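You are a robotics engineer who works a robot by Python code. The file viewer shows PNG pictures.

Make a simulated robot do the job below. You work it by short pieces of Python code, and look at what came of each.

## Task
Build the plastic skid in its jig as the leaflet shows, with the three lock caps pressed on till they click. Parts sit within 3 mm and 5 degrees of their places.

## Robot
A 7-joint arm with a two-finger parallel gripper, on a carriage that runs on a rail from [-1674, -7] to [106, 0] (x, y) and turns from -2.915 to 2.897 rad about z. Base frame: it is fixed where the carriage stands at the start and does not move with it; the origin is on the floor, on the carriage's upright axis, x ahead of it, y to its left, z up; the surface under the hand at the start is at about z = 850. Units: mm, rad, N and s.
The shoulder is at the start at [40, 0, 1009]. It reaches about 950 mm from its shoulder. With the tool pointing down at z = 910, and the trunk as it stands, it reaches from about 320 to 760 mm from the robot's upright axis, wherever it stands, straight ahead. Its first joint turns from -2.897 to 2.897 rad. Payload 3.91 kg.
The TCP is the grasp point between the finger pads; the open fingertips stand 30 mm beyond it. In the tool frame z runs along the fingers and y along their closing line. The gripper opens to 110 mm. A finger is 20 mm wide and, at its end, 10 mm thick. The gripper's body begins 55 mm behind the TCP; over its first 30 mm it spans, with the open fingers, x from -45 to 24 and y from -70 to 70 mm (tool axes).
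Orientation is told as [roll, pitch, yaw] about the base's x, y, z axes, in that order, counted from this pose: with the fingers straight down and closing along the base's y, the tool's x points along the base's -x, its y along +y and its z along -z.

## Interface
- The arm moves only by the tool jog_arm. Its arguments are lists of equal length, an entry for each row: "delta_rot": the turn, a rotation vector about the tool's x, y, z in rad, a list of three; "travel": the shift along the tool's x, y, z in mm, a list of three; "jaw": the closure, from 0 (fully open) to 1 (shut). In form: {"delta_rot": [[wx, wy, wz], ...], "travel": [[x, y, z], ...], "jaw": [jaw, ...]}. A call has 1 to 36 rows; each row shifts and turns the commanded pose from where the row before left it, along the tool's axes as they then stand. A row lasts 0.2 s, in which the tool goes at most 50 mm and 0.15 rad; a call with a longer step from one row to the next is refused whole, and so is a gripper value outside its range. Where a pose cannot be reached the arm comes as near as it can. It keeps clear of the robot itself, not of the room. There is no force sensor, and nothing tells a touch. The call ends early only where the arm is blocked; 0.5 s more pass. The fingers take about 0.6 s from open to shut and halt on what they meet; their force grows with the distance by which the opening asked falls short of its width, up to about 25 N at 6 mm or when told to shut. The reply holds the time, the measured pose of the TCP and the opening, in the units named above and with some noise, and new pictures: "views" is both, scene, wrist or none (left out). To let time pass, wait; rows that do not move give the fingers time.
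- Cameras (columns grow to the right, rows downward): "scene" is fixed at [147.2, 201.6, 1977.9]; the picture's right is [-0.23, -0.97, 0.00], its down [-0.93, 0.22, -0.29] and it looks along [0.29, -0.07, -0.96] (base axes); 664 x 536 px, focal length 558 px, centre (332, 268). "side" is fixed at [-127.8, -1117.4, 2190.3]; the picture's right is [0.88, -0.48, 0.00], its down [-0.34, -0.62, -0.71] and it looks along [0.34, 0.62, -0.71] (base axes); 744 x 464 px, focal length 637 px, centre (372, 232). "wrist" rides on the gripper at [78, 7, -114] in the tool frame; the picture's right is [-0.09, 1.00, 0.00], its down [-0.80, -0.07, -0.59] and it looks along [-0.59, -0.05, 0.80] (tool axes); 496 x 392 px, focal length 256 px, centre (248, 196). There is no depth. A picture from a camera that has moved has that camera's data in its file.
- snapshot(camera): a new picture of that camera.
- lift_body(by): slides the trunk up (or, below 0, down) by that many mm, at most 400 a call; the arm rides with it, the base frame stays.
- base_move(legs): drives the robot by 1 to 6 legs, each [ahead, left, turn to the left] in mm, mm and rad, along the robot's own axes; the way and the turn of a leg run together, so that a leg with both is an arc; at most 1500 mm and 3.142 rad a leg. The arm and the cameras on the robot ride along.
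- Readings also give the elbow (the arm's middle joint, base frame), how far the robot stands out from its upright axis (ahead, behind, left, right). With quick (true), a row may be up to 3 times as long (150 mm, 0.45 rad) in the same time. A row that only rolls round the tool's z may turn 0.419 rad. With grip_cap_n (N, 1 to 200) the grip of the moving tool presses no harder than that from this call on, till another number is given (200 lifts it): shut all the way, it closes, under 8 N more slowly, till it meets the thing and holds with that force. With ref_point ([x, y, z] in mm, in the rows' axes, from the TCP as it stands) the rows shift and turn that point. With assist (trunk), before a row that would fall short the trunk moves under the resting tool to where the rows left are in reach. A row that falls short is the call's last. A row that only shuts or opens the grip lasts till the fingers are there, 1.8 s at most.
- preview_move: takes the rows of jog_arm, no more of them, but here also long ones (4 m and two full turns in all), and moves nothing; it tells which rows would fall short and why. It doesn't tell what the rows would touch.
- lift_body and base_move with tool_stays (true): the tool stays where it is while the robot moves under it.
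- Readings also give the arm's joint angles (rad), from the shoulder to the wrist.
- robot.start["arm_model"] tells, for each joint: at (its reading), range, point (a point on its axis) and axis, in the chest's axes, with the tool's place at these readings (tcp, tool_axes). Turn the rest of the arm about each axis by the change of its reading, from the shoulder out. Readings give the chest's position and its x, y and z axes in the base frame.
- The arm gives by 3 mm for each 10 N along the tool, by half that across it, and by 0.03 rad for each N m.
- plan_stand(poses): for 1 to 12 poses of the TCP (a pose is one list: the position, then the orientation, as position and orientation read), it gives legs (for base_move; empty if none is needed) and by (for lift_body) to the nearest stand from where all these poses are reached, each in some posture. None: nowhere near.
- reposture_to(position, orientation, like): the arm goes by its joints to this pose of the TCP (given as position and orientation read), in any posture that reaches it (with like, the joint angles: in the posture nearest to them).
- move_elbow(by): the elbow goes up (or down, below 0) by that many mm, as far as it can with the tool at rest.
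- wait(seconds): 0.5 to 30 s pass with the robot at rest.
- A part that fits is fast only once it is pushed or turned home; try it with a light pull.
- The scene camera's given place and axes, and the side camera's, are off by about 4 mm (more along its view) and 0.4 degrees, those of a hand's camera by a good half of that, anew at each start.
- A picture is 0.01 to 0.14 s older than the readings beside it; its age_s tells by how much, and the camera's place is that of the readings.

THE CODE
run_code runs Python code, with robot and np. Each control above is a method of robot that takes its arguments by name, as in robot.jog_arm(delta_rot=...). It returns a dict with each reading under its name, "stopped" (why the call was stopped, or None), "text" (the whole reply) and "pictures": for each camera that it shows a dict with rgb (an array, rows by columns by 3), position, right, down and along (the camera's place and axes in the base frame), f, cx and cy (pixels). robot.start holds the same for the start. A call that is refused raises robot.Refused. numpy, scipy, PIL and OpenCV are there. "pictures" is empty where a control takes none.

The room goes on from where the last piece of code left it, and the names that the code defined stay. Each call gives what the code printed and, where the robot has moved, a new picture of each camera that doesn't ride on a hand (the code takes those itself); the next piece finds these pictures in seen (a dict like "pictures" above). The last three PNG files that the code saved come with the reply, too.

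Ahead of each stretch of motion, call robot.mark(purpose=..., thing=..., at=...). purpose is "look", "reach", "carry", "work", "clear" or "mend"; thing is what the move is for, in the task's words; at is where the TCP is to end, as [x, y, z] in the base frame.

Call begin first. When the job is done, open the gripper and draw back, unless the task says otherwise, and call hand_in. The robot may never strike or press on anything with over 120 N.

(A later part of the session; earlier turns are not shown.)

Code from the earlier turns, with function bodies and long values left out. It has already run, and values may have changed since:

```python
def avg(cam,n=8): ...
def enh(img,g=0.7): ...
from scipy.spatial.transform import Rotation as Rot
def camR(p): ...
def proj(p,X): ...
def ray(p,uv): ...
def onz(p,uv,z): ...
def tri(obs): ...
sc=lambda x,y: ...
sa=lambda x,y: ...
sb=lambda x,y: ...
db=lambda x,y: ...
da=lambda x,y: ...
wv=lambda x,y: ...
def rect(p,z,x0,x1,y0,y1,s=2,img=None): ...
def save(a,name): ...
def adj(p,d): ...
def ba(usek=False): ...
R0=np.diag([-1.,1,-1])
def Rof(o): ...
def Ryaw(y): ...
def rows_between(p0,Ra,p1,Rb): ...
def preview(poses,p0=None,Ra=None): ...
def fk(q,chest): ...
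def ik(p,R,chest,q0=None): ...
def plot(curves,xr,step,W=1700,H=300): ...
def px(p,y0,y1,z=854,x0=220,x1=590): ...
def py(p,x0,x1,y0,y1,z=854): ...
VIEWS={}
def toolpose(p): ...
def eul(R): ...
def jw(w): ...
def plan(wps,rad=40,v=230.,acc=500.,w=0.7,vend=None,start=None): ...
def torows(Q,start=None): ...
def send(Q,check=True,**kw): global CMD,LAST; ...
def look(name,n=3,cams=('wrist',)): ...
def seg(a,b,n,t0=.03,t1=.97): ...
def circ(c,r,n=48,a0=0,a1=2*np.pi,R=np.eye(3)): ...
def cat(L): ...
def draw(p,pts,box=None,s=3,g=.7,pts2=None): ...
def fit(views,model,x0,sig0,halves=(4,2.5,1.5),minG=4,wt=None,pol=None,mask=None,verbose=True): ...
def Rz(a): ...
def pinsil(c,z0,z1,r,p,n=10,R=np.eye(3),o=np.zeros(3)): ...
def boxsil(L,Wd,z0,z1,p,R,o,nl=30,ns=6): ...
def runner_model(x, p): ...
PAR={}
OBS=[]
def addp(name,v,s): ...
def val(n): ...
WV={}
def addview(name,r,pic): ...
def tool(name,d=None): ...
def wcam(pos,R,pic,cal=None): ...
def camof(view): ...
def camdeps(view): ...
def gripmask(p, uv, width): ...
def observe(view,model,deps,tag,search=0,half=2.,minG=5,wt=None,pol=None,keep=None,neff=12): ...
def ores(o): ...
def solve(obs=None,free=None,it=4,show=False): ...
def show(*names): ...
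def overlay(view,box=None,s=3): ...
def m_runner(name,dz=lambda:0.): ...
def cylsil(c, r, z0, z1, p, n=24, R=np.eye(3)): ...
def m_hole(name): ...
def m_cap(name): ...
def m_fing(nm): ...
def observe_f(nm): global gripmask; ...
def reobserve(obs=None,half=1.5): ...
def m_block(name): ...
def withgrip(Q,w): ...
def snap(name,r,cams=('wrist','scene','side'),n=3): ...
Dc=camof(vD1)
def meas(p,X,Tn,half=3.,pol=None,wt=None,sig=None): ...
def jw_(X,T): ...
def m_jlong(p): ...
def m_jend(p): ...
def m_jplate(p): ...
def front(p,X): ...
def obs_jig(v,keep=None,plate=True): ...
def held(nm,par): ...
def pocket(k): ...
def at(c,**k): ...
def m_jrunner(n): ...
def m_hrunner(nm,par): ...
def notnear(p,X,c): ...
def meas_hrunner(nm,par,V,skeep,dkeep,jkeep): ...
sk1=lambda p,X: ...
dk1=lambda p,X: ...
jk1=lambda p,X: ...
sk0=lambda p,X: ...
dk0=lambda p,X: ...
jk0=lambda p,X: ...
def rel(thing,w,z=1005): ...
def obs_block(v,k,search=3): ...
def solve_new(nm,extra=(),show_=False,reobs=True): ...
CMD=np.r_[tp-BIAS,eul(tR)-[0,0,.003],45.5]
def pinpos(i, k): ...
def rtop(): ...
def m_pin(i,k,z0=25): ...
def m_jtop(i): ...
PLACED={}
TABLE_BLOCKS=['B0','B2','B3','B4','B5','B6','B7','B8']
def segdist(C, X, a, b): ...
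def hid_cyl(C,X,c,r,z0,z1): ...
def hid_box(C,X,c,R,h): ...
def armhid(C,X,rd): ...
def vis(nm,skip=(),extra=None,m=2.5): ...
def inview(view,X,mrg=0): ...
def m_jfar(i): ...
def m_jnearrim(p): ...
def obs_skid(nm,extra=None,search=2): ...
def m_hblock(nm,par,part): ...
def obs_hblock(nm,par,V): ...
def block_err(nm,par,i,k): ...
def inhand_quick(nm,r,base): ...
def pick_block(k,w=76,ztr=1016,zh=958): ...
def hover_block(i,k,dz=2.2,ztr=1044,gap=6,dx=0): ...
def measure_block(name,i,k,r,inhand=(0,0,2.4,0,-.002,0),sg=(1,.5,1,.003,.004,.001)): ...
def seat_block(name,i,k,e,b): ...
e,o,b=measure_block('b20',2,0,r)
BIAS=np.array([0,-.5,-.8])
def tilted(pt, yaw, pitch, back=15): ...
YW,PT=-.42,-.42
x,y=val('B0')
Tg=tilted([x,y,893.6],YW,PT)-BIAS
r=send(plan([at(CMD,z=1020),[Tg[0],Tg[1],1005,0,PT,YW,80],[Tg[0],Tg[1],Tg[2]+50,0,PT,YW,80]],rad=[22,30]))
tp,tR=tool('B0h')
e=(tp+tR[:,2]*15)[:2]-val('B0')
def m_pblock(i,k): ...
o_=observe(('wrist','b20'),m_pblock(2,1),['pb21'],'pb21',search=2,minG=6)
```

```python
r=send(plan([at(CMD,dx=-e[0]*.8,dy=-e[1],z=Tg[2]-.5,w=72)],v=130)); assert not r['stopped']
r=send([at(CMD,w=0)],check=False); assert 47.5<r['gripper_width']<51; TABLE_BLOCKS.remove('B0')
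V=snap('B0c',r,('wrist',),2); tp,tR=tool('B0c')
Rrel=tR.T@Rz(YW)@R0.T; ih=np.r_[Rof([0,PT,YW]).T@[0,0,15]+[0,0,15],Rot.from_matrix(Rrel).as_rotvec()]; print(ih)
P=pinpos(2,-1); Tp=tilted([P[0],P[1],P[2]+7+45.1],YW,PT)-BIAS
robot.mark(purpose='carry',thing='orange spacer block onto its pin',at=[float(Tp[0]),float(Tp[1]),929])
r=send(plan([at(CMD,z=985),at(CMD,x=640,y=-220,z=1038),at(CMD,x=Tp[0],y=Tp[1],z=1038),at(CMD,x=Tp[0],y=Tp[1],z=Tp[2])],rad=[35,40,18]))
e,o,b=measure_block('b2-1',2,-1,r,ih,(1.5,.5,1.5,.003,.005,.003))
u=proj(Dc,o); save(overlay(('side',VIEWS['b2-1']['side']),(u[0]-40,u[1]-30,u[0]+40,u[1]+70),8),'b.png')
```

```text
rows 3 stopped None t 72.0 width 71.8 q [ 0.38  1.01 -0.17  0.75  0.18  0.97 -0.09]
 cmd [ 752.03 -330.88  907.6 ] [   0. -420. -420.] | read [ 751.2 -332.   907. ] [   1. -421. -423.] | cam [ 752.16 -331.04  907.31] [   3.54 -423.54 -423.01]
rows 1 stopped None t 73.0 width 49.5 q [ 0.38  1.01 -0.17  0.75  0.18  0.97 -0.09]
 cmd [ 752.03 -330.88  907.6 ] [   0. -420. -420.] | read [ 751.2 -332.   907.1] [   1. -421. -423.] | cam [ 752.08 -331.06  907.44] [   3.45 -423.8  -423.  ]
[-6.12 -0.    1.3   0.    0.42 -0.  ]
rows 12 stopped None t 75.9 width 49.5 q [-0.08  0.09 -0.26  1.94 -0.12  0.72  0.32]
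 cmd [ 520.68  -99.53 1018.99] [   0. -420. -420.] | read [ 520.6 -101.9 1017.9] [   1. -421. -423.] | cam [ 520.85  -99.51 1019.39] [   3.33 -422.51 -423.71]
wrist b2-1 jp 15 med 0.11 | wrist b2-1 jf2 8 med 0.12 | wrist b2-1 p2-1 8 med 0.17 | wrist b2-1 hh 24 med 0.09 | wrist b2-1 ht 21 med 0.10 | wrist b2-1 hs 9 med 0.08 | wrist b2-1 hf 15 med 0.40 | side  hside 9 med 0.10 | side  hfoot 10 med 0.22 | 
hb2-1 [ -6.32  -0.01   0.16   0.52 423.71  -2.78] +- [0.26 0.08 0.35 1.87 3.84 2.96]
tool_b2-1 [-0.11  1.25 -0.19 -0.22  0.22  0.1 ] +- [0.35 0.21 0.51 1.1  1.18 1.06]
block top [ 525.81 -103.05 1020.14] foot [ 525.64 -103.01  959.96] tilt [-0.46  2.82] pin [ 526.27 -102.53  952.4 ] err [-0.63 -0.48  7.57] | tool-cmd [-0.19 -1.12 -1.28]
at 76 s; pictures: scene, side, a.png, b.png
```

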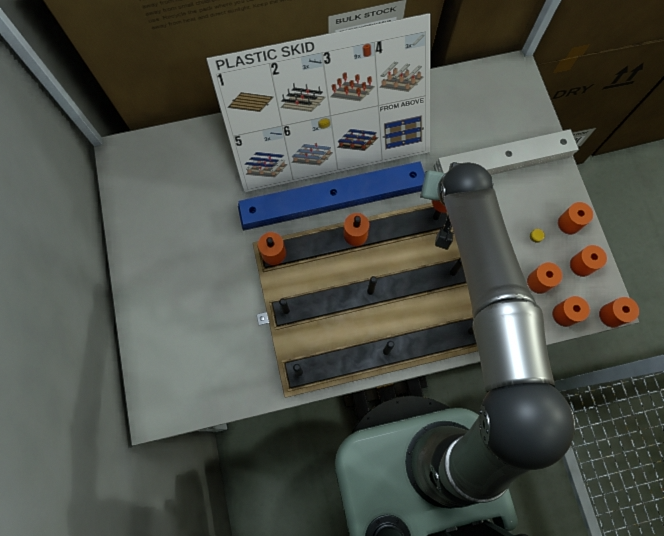

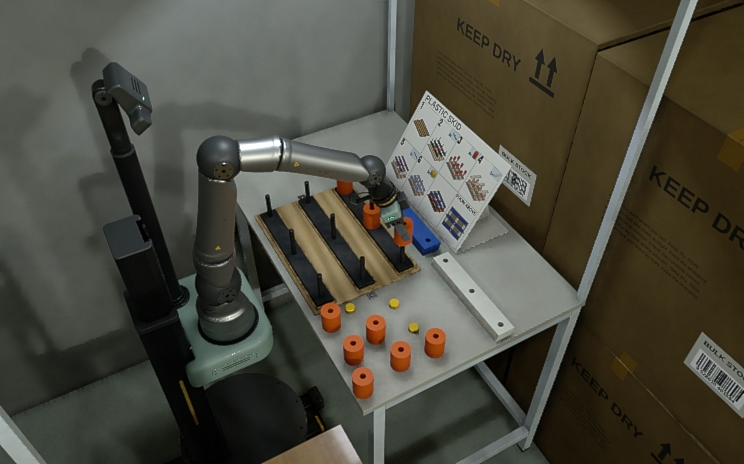

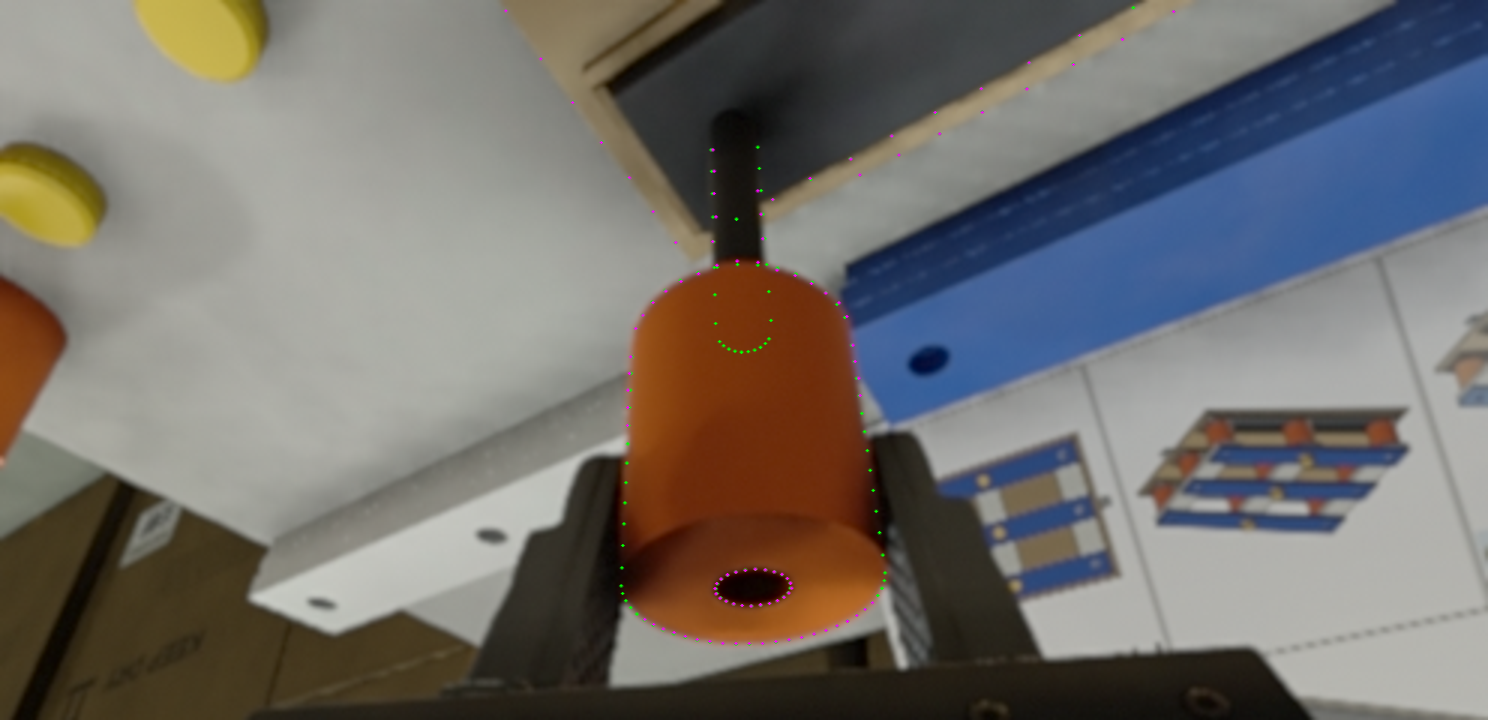

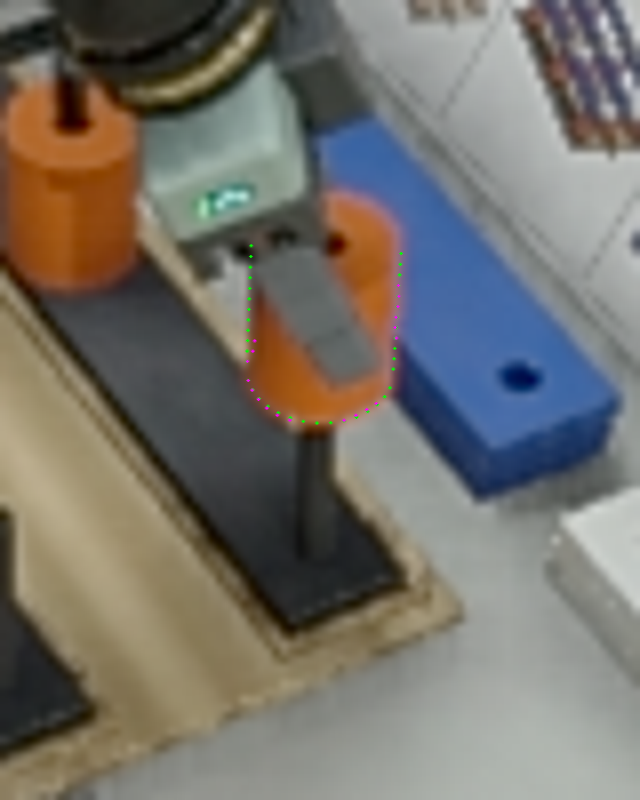

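```python
r=seat_block('b2-1',2,-1,e,b)
save(draw(WV['b2-1s']['pic'],None,(0,0,496,240),3),'b.png')
rel('orange spacer block',76)
pick_block('B3',ztr=1012); r=hover_block(1,1,dz=2.6); e,o,b=measure_block('b11',1,1,r,(0,0,2.6,0,0,0))
```

```text
rows 9 stopped None t 78.1 width 49.5 q [-0.07  0.2  -0.26  2.08 -0.11  0.47  0.34]
 cmd [521.31 -99.05 928.34] [   0. -420. -420.] | read [ 520.7 -100.1  927.5] [   3. -423. -425.] | cam [ 521.77 -100.44  930.56] [   3.56 -424.86 -422.64]
  slip in hand [ 0.84  0.14 -0.67]
rows 1 stopped None t 78.7 width 76.4 q [-0.07  0.2  -0.26  2.08 -0.11  0.46  0.34]
 cmd [521.31 -99.05 928.34] [   0. -420. -420.] | read [ 519.2 -101.2  925.3] [   4. -424. -424.] | cam [519.16 -98.41 926.93] [   5.9  -424.69 -424.71]
rows 13 stopped None t 81.7 width 76.4 q [ 0.51  0.53 -0.34  1.46  0.18  1.19 -0.88]
 cmd [ 454.08 -382.98  958.  ] [0. 0. 0.] | read [ 455.9 -384.5  955.5] [-3. -1.  1.] | cam [ 454.96 -383.33  957.17] [-1.69 -3.27 -1.78]
  hand minus block [ 0.6  -0.82] tool-cmd [ 0.6  -1.32 -2.18] [0.1, 0.09]
rows 3 stopped None t 82.7 width 67.8 q [ 0.52  0.57 -0.33  1.53  0.2   1.08 -0.9 ]
 cmd [ 453.49 -382.17  912.  ] [0. 0. 0.] | read [ 453.1 -382.8  910.5] [-1.  0.  1.] | cam [ 453.34 -380.72  910.03] [-0.1  -0.41 -1.41]
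rows 1 stopped None t 83.7 width 49.6 q [ 0.52  0.57 -0.33  1.52  0.2   1.08 -0.9 ]
 cmd [ 453.49 -382.17  912.  ] [0. 0. 0.] | read [ 453.1 -382.5  910.1] [-1.  0.  1.] | cam [ 454.39 -382.36  912.62] [ 0.53 -1.6   1.05]
rows 20 stopped None t 88.1 width 49.6 q [-0.36  0.13  0.27  1.82 -0.04  1.2   0.63]
 cmd [ 400.18  247.23 1021.9 ] [0. 0. 0.] | read [ 399.6  244.  1020.3] [-1.  0.  2.] | cam [ 401.08  247.05 1022.45] [ 2.07 -0.8  -1.14]
wrist b11 jl 37 med 0.08 | wrist b11 jp 17 med 0.15 | wrist b11 jf1 14 med 0.09 | wrist b11 p10 26 med 0.11 | wrist b11 jf2 10 med 0.14 | wrist b11 hh 24 med 0.09 | wrist b11 ht 11 med 0.20 | wrist b11 hs 5 med 0.07 | wrist b11 hf 12 med 0.14 | side  hside 10 med 0.26 | side  hfoot 12 med 0.17 | 
hb11 [-0.54  0.02  1.57  0.52  2.37 -0.  ] +- [0.27 0.07 0.39 2.21 3.09 1.  ]
tool_b11 [ 0.82  1.76 -0.23  0.14 -1.17 -0.28] +- [0.16 0.22 0.22 0.97 0.94 0.64]
block top [ 400.97  245.78 1018.5 ] foot [400.89 245.7  958.32] tilt [-1.38  1.19] pin [400.18 246.73 952.4 ] err [ 0.71 -1.03  5.92] | tool-cmd [ 0.24 -1.46 -1.83]
at 88 s; pictures: scene, side, b.png, a.png
```

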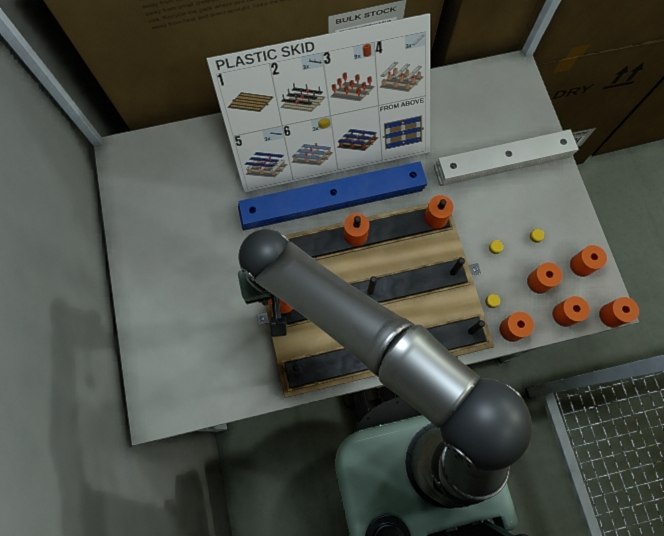

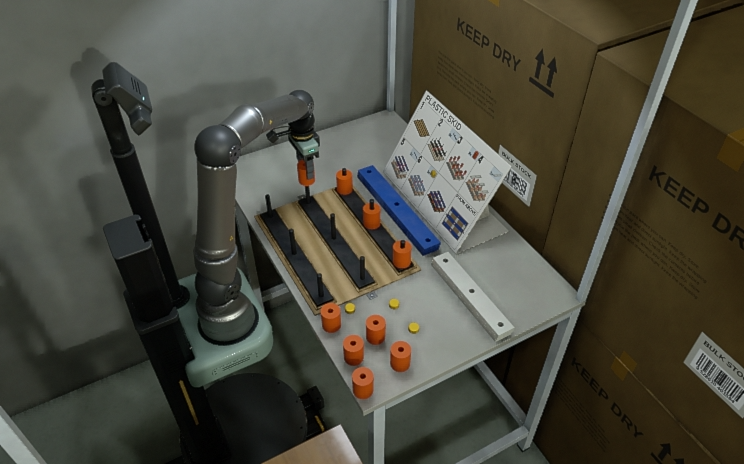

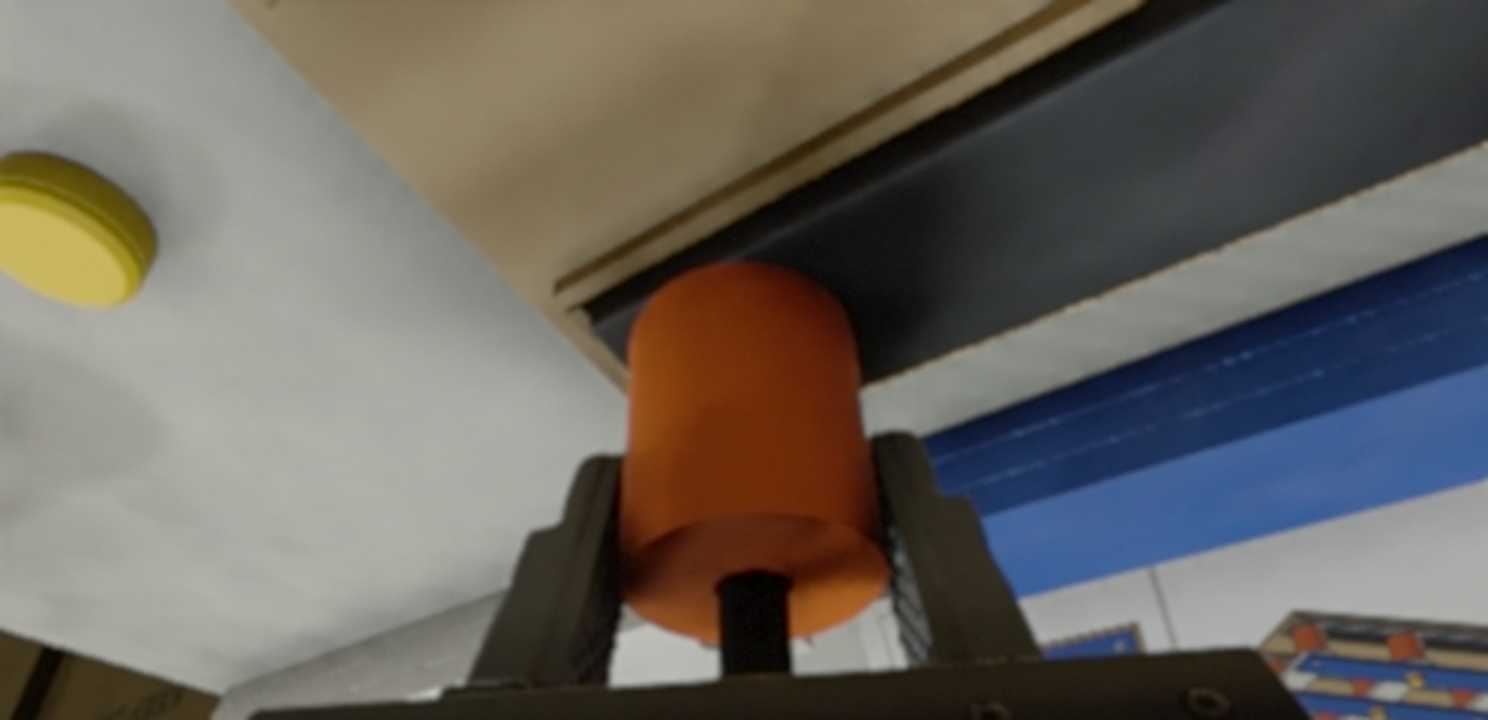

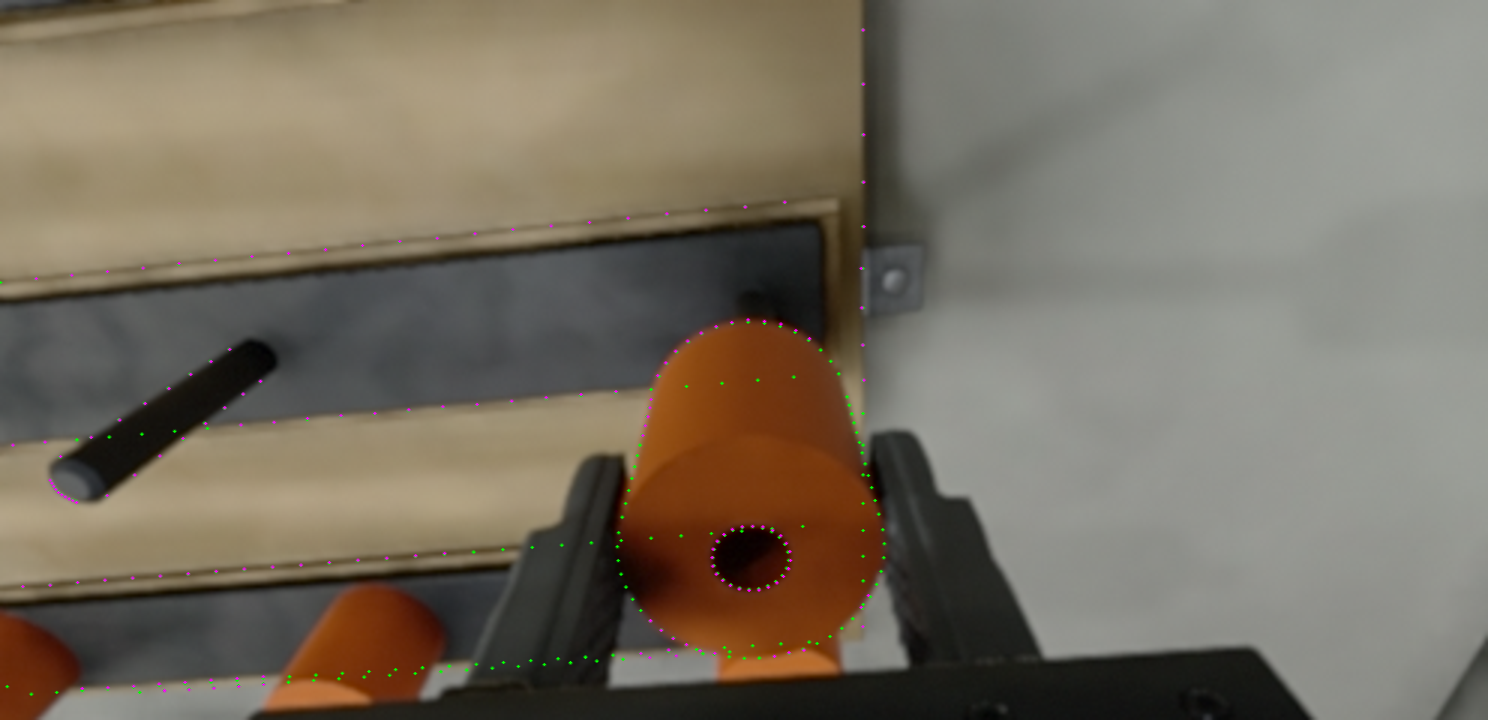

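```python
BIAS=np.array([.3,-1.3,-1.8])
def good(name): return max(np.median(np.abs(ores(o))) for o in OBS if 'tool_'+name in o['deps'] and o['key'][0]=='wrist')<.45
r=seat_block('b11',1,1,e,b); rel('orange spacer block',76)
pick_block('B4'); r=hover_block(1,0,dz=1.6,dx=-.4); e,o,b=measure_block('b10',1,0,r,(0,0,1.8,0,0,0))
assert np.abs(e[:2]).max()<2 and good('b10')
r=seat_block('b10',1,0,e,b); save(draw(WV['b10s']['pic'],None,(0,0,496,240),3),'b.png')
```

```text
rows 9 stopped None t 90.2 width 49.6 q [-0.37  0.22  0.26  1.97 -0.07  0.96  0.66]
 cmd [399.47 248.26 932.88] [0. 0. 0.] | read [398.1 245.9 932.3] [ 2.  2. -1.] | cam [399.39 247.23 934.88] [ 2.07 -2.46  1.23]
  slip in hand [ 0.23 -0.1   0.37]
rows 1 stopped None t 90.8 width 76.4 q [-0.37  0.22  0.26  1.97 -0.07  0.96  0.66]
 cmd [399.47 248.26 932.88] [0. 0. 0.] | read [398.7 245.5 930.6] [ 0.  2. -1.] | cam [398.24 247.58 931.89] [-0.41 -1.16  1.59]
rows 20 stopped None t 95.3 width 76.4 q [ 0.46  0.37 -0.51  1.73  0.2   1.1  -1.04]
 cmd [ 359.29 -375.09  958.  ] [0. 0. 0.] | read [ 360.3 -378.3  957.4] [0. 2. 1.] | cam [ 358.22 -376.61  958.69] [-0.15 -1.09 -1.2 ]
  hand minus block [-0.71 -1.4 ] tool-cmd [-0.41 -2.7  -0.48] [0.06, 0.1]
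rows 3 stopped None t 96.6 width 67.6 q [ 0.48  0.42 -0.49  1.79  0.23  0.99 -1.06]
 cmd [ 360.   -373.69  912.  ] [0. 0. 0.] | read [ 360.9 -376.5  911.5] [ 2.  2. -3.] | cam [ 360.29 -374.88  911.86] [ 3.61 -1.02 -3.71]
rows 1 stopped None t 97.3 width 49.3 q [ 0.48  0.42 -0.49  1.79  0.23  0.99 -1.06]
 cmd [ 360.   -373.69  912.  ] [0. 0. 0.] | read [ 360.9 -376.5  911.5] [ 2.  2. -3.] | cam [ 360.37 -374.9   911.74] [ 3.51 -0.87 -3.91]
rows 16 stopped None t 101.0 width 49.3 q [-0.15 -0.05  0.04  2.    0.    1.2   0.19]
 cmd [ 399.95   73.02 1032.5 ] [0. 0. 0.] | read [ 399.4   71.  1030.9] [ 2.  2. -3.] | cam [ 399.89   71.88 1033.46] [ 2.75 -0.96 -2.97]
wrist b10 jl 42 med 0.13 | wrist b10 jp 25 med 0.20 | wrist b10 jf1 22 med 0.06 | wrist b10 p1-1 26 med 0.25 | wrist b10 p11 26 med 0.13 | wrist b10 hh 24 med 0.11 | wrist b10 ht 15 med 0.13 | wrist b10 hs 5 med 0.05 | wrist b10 hf 14 med 0.16 | side  hside 9 med 0.11 | side  hfoot 10 med 0.14 | scene  hfoot 5 med 0.19 | 
hb10 [ 0.88  0.1   1.62  0.95  4.44 -0.  ] +- [0.26 0.07 0.38 2.12 3.05 1.  ]
tool_b10 [ 0.31  0.45  1.02 -1.67 -1.2   1.03] +- [0.12 0.25 0.15 0.83 0.96 0.43]
block top [ 398.83   71.55 1030.29] foot [398.51  71.51 970.11] tilt [-0.62  5.23] pin [400.65  71.72 963.  ] err [-2.14 -0.21  7.11] | tool-cmd [-0.24 -1.57 -0.58]
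Traceback (most recent call last):
  File "code44", line 6, in <module>
    assert np.abs(e[:2]).max()<2 and good('b10')
           ^^^^^^^^^^^^^^^^^^^^^^^^^^^^^^^^^^^^^
AssertionError
at 101 s; pictures: scene, side, a.png
```

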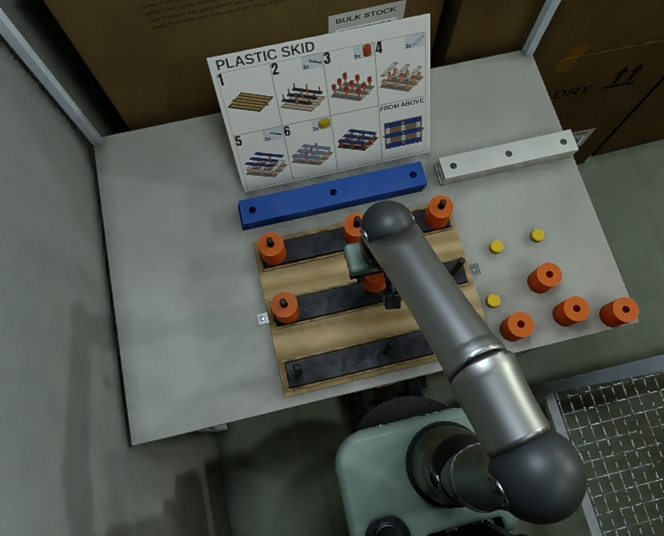

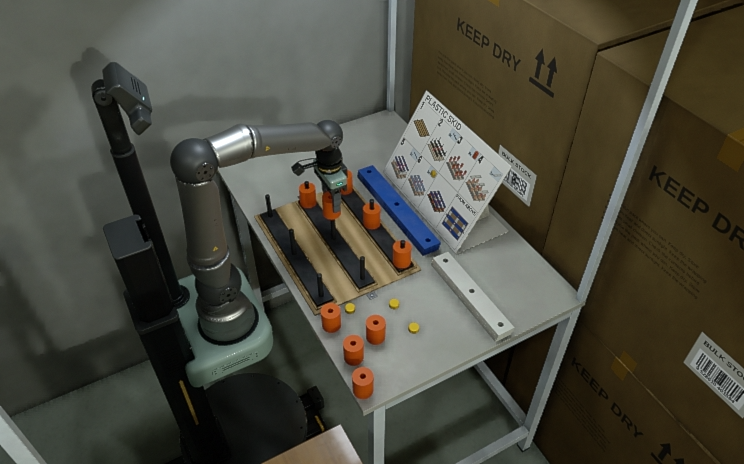

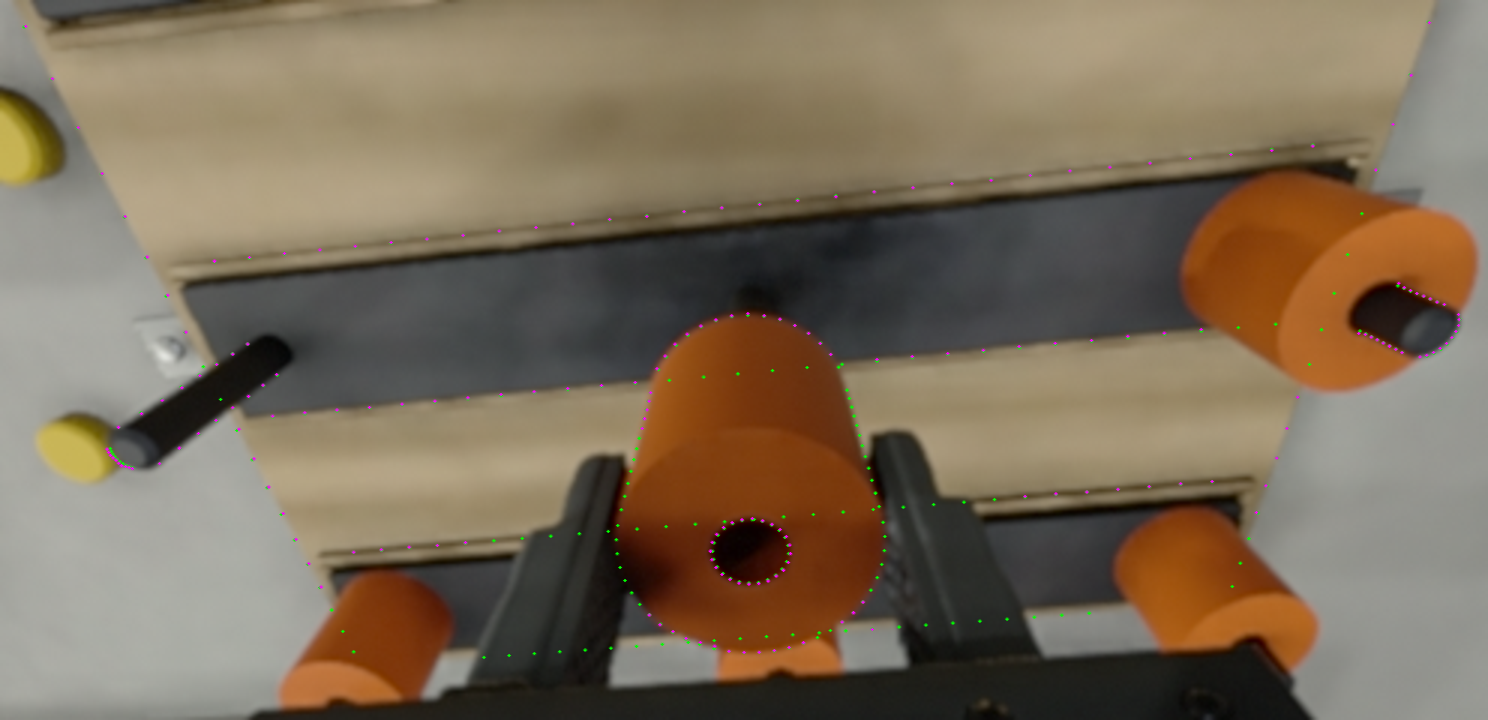

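```python
def loosen(i,keepview=None,s=(.4,.4,.002)):
    n='J%d'%i; OBS[:]=[o for o in OBS if n not in o['deps'] or (keepview and 'tool_'+keepview in o['deps'])]
    PAR[n]['m']=val(n).copy(); PAR[n]['s']=np.array(s)
loosen(1,'b10'); solve_new('b10',['hb10','J1'],True); show('J1'); e,o,b=block_err('b10','hb10',1,0)
r=seat_block('b10',1,0,e,b); save(draw(WV['b10s']['pic'],None,(0,0,496,240),3),'b.png')
def do_block(B,i,k):
    rel('orange spacer block',76); pick_block(B)
    r=hover_block(i,k,dz=1.8); nm='b%d%d'%(i,k); loosen(i); measure_block(nm,i,k,r,(0,0,1.8,0,0,0))
    solve_new(nm,['h'+nm,'J%d'%i]); show('J%d'%i); e,o,b=block_err(nm,'h'+nm,i,k)
    assert np.abs(e[:2]).max()<2.8 and good(nm)
    r=seat_block(nm,i,k,e,b); save(draw(WV[nm+'s']['pic'],None,(0,0,496,240),3),'b.png')
do_block('B5',1,-1)
```

```text
wrist b10 jl 42 med 0.11 | wrist b10 jp 26 med 0.19 | wrist b10 jf1 22 med 0.06 | wrist b10 p1-1 26 med 0.13 | wrist b10 p11 26 med 0.05 | wrist b10 hh 24 med 0.11 | wrist b10 ht 15 med 0.13 | wrist b10 hs 5 med 0.04 | wrist b10 hf 14 med 0.17 | side  hside 10 med 0.31 | side  hfoot 10 med 0.12 | scene  hfoot 5 med 0.10 | 
J1 [400.42  71.05   3.73] +- [0.18 0.16 0.63]
block top [ 398.61   71.08 1030.17] foot [398.31  71.11 969.99] tilt [0.43 5.06] pin [400.42  71.05 963.  ] err [-2.12  0.05  6.99] | tool-cmd [-0.43 -2.04 -0.74]
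rows 9 stopped None t 103.2 width 49.3 q [-0.15  0.06  0.04  2.17 -0.    0.91  0.2 ]
 cmd [402.06  72.97 931.82] [0. 0. 0.] | read [401.4  71.  934.2] [ 2.  2. -3.] | cam [401.76  73.24 933.11] [ 2.48 -1.64 -4.36]
  slip in hand [ 0.4  -0.1  -1.19]
rows 1 stopped None t 103.8 width 76.2 q [-0.15  0.06  0.04  2.17 -0.    0.91  0.2 ]
 cmd [402.06  72.97 931.82] [0. 0. 0.] | read [401.   70.8 930.5] [ 2.  2. -3.] | cam [402.33  71.69 931.3 ] [ 0.44 -1.29 -2.01]
rows 14 stopped None t 107.0 width 76.2 q [ 0.32  0.15 -0.46  2.    0.08  1.01 -0.82]
 cmd [ 345.07 -275.92  958.  ] [0. 0. 0.] | read [ 344.8 -279.3  955.9] [ 4.  4. -3.] | cam [ 345.1  -278.42  957.46] [ 1.53 -0.96 -1.22]
  hand minus block [-0.77 -2.29] tool-cmd [-0.47 -3.59 -1.53] [0.1, 0.08]
rows 3 stopped None t 108.0 width 68.1 q [ 0.33  0.22 -0.45  2.06  0.12  0.89 -0.85]
 cmd [ 345.84 -273.64  912.  ] [0. 0. 0.] | read [ 344.6 -276.1  910.7] [ 4.  4. -1.] | cam [ 345.36 -274.93  911.83] [ 2.82 -0.64 -1.92]
rows 1 stopped None t 109.0 width 49.2 q [ 0.33  0.22 -0.45  2.06  0.12  0.89 -0.85]
 cmd [ 345.84 -273.64  912.  ] [0. 0. 0.] | read [ 344.5 -276.5  910.8] [ 4.  4. -1.] | cam [ 345.23 -275.26  911.9 ] [ 3.45 -0.35 -1.93]
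rows 10 stopped None t 111.4 width 49.2 q [ 0.07 -0.02 -0.22  2.   -0.    1.17 -0.28]
 cmd [ 400.78 -102.65 1022.1 ] [0. 0. 0.] | read [ 399.6 -106.7 1020.2] [ 0.  2. -1.] | cam [ 399.74 -105.14 1022.66] [ 1.52 -2.17 -1.39]
wrist b1-1 jl 33 med 0.08 | wrist b1-1 jp 15 med 0.08 | wrist b1-1 jf1 10 med 0.08 | wrist b1-1 p10 12 med 0.09 | wrist b1-1 jf2 7 med 0.13 | wrist b1-1 hh 24 med 0.07 | wrist b1-1 ht 12 med 0.53 | wrist b1-1 hs 5 med 0.02 | wrist b1-1 hf 15 med 0.26 | side  hside 10 med 0.12 | side  hfoot 10 med 0.14 | scene  hside 5 med 0.06 | scene  hfoot 9 med 0.08 | 
hb1-1 [ 0.45  0.2   1.89  1.57  2.34 -0.  ] +- [0.26 0.07 0.37 2.16 3.08 1.  ]
tool_b1-1 [ 0.17  0.69  0.99  0.56 -1.01  1.71] +- [0.17 0.21 0.35 0.99 1.15 0.69]
block top [ 399.32 -105.81 1019.3 ] foot [ 399.12 -105.87  959.12] tilt [-1.01  3.33] pin [ 401.08 -103.95  952.4 ] err [-1.96 -1.92  6.73] | tool-cmd [-1.01 -3.36 -0.91]
J1 [400.57  70.86   4.27] +- [0.22 0.34 1.51]
block top [ 399.42 -105.91 1019.32] foot [ 399.21 -105.96  959.14] tilt [-0.83  3.48] pin [ 401.32 -104.15  952.4 ] err [-2.11 -1.81  6.74] | tool-cmd [-0.86 -3.46 -0.96]
Traceback (most recent call last):
  File "code45", line 13, in <module>
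    do_block('B5',1,-1)
    ~~~~~~~~^^^^^^^^^^^
  File "code45", line 11, in do_block
    assert np.abs(e[:2]).max()<2.8 and good(nm)
           ^^^^^^^^^^^^^^^^^^^^^^^^^^^^^^^^^^^^
AssertionError
at 111 s; pictures: scene, side, b.png, a.png
```

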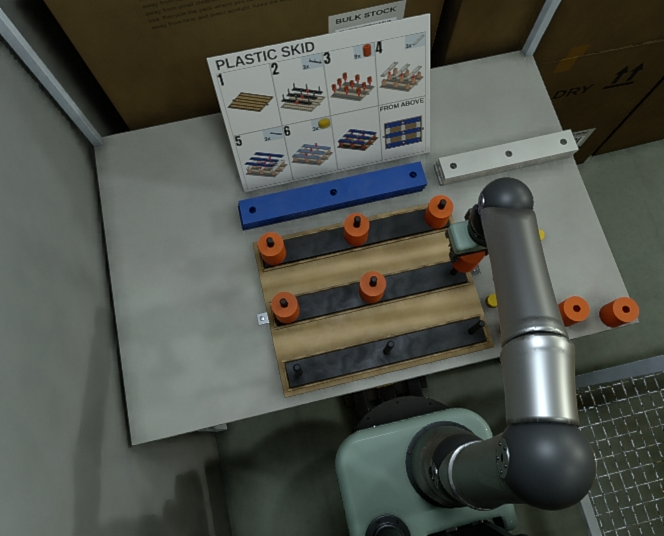

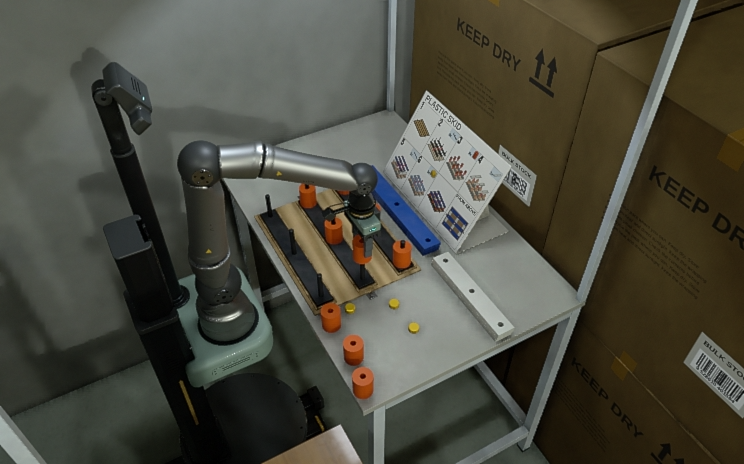

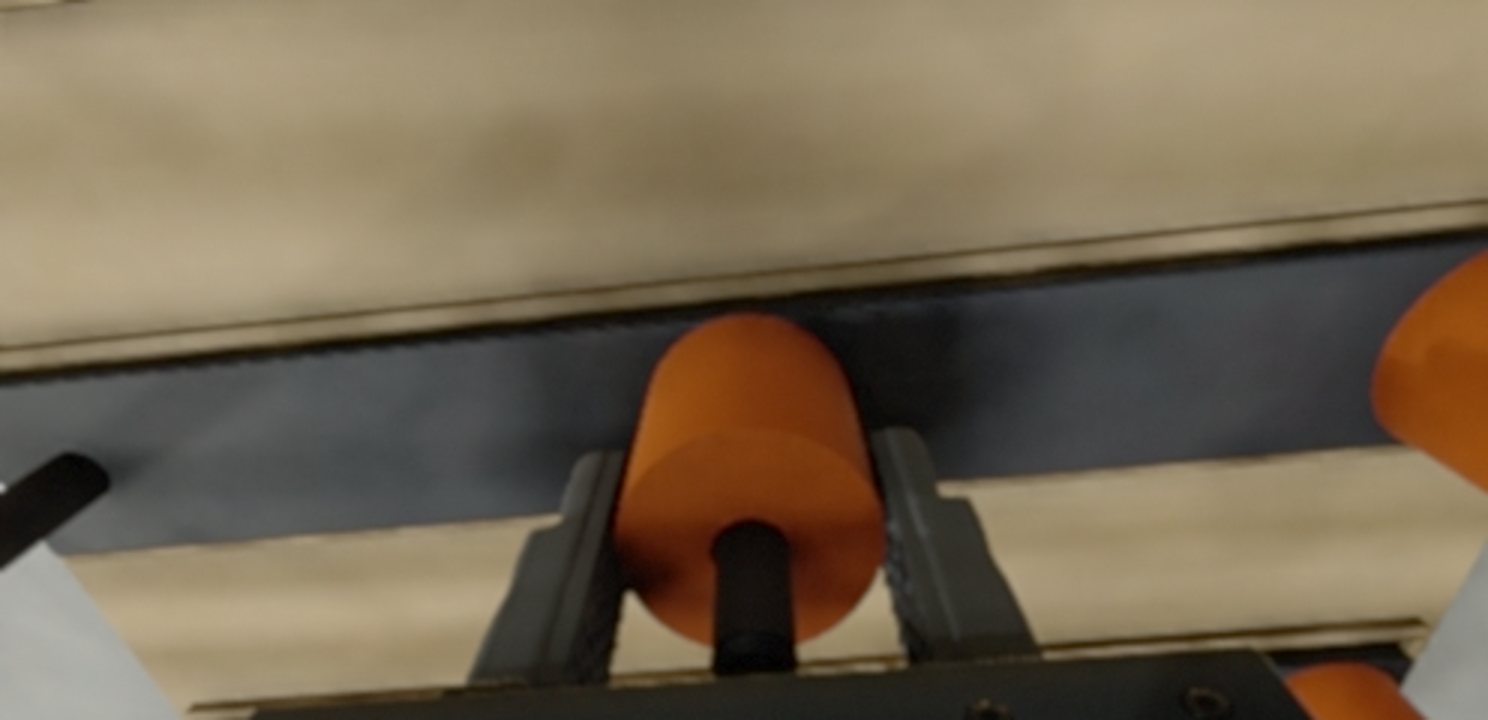

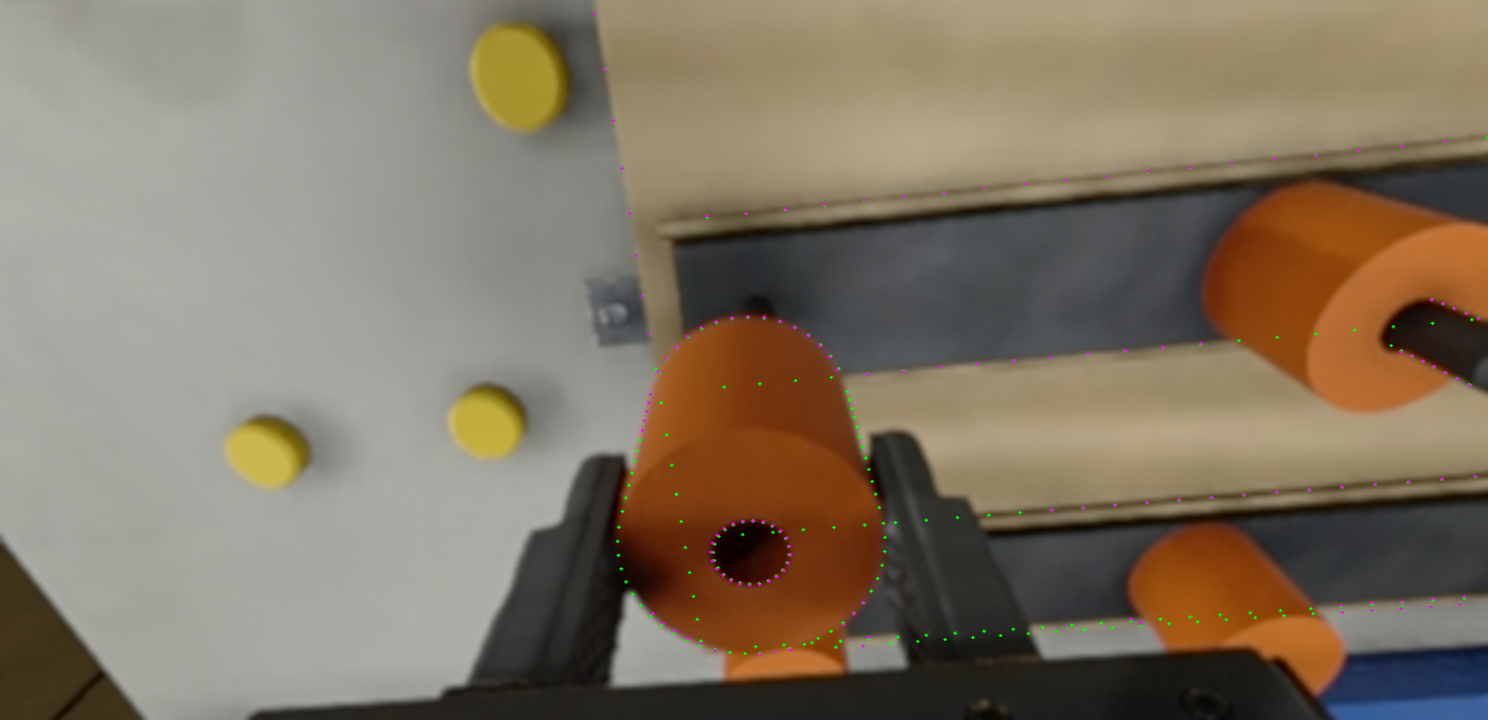

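```python
e,o,b=block_err('b1-1','hb1-1',1,-1); e[:2]*=.9
r=seat_block('b1-1',1,-1,e,b)
def good(name): return max(np.median(np.abs(ores(o))) for o in OBS if 'tool_'+name in o['deps'] and o['key'][0]=='wrist' and o['key'][2]!='ht')<.45
BIAS=np.array([-.3,-2.2,-1.2])
do_block('B7',0,1)
```

```text
block top [ 399.42 -105.91 1019.32] foot [ 399.21 -105.96  959.14] tilt [-0.83  3.48] pin [ 401.32 -104.15  952.4 ] err [-2.11 -1.81  6.74] | tool-cmd [-0.86 -3.46 -0.96]
rows 9 stopped None t 113.5 width 49.2 q [ 0.08  0.08 -0.22  2.14  0.02  0.92 -0.3 ]
 cmd [ 402.67 -101.02  932.26] [0. 0. 0.] | read [ 402.3 -105.2  933.4] [ 2.  2. -1.] | cam [ 401.7  -103.81  934.03] [ 2.76 -1.86 -1.59]
  slip in hand [-0.35 -0.31  2.  ]
rows 1 stopped None t 114.1 width 76.0 q [ 0.08  0.08 -0.22  2.15  0.03  0.92 -0.3 ]
 cmd [ 402.67 -101.02  932.26] [0. 0. 0.] | read [ 401.  -104.9  930.6] [ 4.  4. -1.] | cam [ 401.28 -102.32  931.73] [ 4.16 -0.72  0.09]
rows 10 stopped None t 116.6 width 76.0 q [ 0.17 -0.19 -0.48  2.33 -0.1   0.98 -0.59]
 cmd [ 263.08 -187.94  958.  ] [0. 0. 0.] | read [ 261.6 -191.7  956.3] [ 2.  0. -1.] | cam [ 261.93 -189.24  958.24] [ 3.26 -2.03 -0.09]
  hand minus block [-1.6  -0.98] tool-cmd [-1.9  -3.18 -1.48] [0.17, 0.1]
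rows 3 stopped None t 117.5 width 67.7 q [ 0.17 -0.1  -0.51  2.41 -0.07  0.83 -0.63]
 cmd [ 264.68 -186.96  912.  ] [0. 0. 0.] | read [ 264.  -189.6  911.3] [ 4.  4. -1.] | cam [ 264.01 -188.42  911.7 ] [5.01 0.82 0.05]
rows 1 stopped None t 118.4 width 48.8 q [ 0.17 -0.1  -0.51  2.4  -0.07  0.83 -0.63]
 cmd [ 264.68 -186.96  912.  ] [0. 0. 0.] | read [ 264.3 -189.6  911.3] [4. 4. 1.] | cam [ 264.38 -188.36  911.68] [5.23 1.06 0.57]
rows 16 stopped None t 124.0 width 48.8 q [-0.98 -0.12 -0.15  2.09 -0.02  1.16  0.83]
 cmd [ 274.78  248.74 1021.5 ] [0. 0. 0.] | read [ 273.4  245.9 1021.6] [ 3. -4.  3.] | cam [ 273.3   246.88 1021.67] [ 0.22 -3.49  0.7 ]
wrist b01 jl 37 med 0.06 | wrist b01 jp 22 med 0.06 | wrist b01 jf0 14 med 0.06 | wrist b01 p00 26 med 0.17 | wrist b01 jf1 9 med 0.06 | wrist b01 hh 24 med 0.08 | wrist b01 ht 9 med 0.29 | wrist b01 hs 5 med 0.10 | wrist b01 hf 12 med 0.10 | side  hside 12 med 0.34 | side  hfoot 12 med 0.10 | 
hb01 [ 0.93 -0.    1.4   1.24  0.89 -0.  ] +- [0.27 0.07 0.4  2.2  3.07 1.  ]
tool_b01 [-0.25 -0.12 -1.48 -0.35 -0.92 -1.1 ] +- [0.16 0.25 0.25 1.03 1.01 0.6 ]
block top [ 272.23  245.78 1018.71] foot [272.47 245.86 958.53] tilt [ 1.4  -4.03] pin [274.48 246.54 952.4 ] err [-2.02 -0.68  6.14] | tool-cmd [-1.63 -2.96 -1.38]
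J0 [275.5   71.04   4.  ] +- [0.17 0.31 1.19]
block top [ 272.4   245.64 1019.01] foot [272.6  245.72 958.83] tilt [ 1.37 -3.39] pin [274.8  246.05 952.4 ] err [-2.2  -0.33  6.43] | tool-cmd [-1.44 -3.1  -1.12]
rows 9 stopped None t 126.0 width 48.8 q [-0.95 -0.01 -0.14  2.25 -0.    0.9   0.81]
 cmd [276.98 249.07 931.98] [0. 0. 0.] | read [275.8 245.6 933. ] [ 3. -3.  3.] | cam [276.3  247.13 933.35] [ 3.09 -3.43  0.95]
  slip in hand [ 0.33 -0.23  0.31]
at 126 s; pictures: scene, side, a.png, b.png
```

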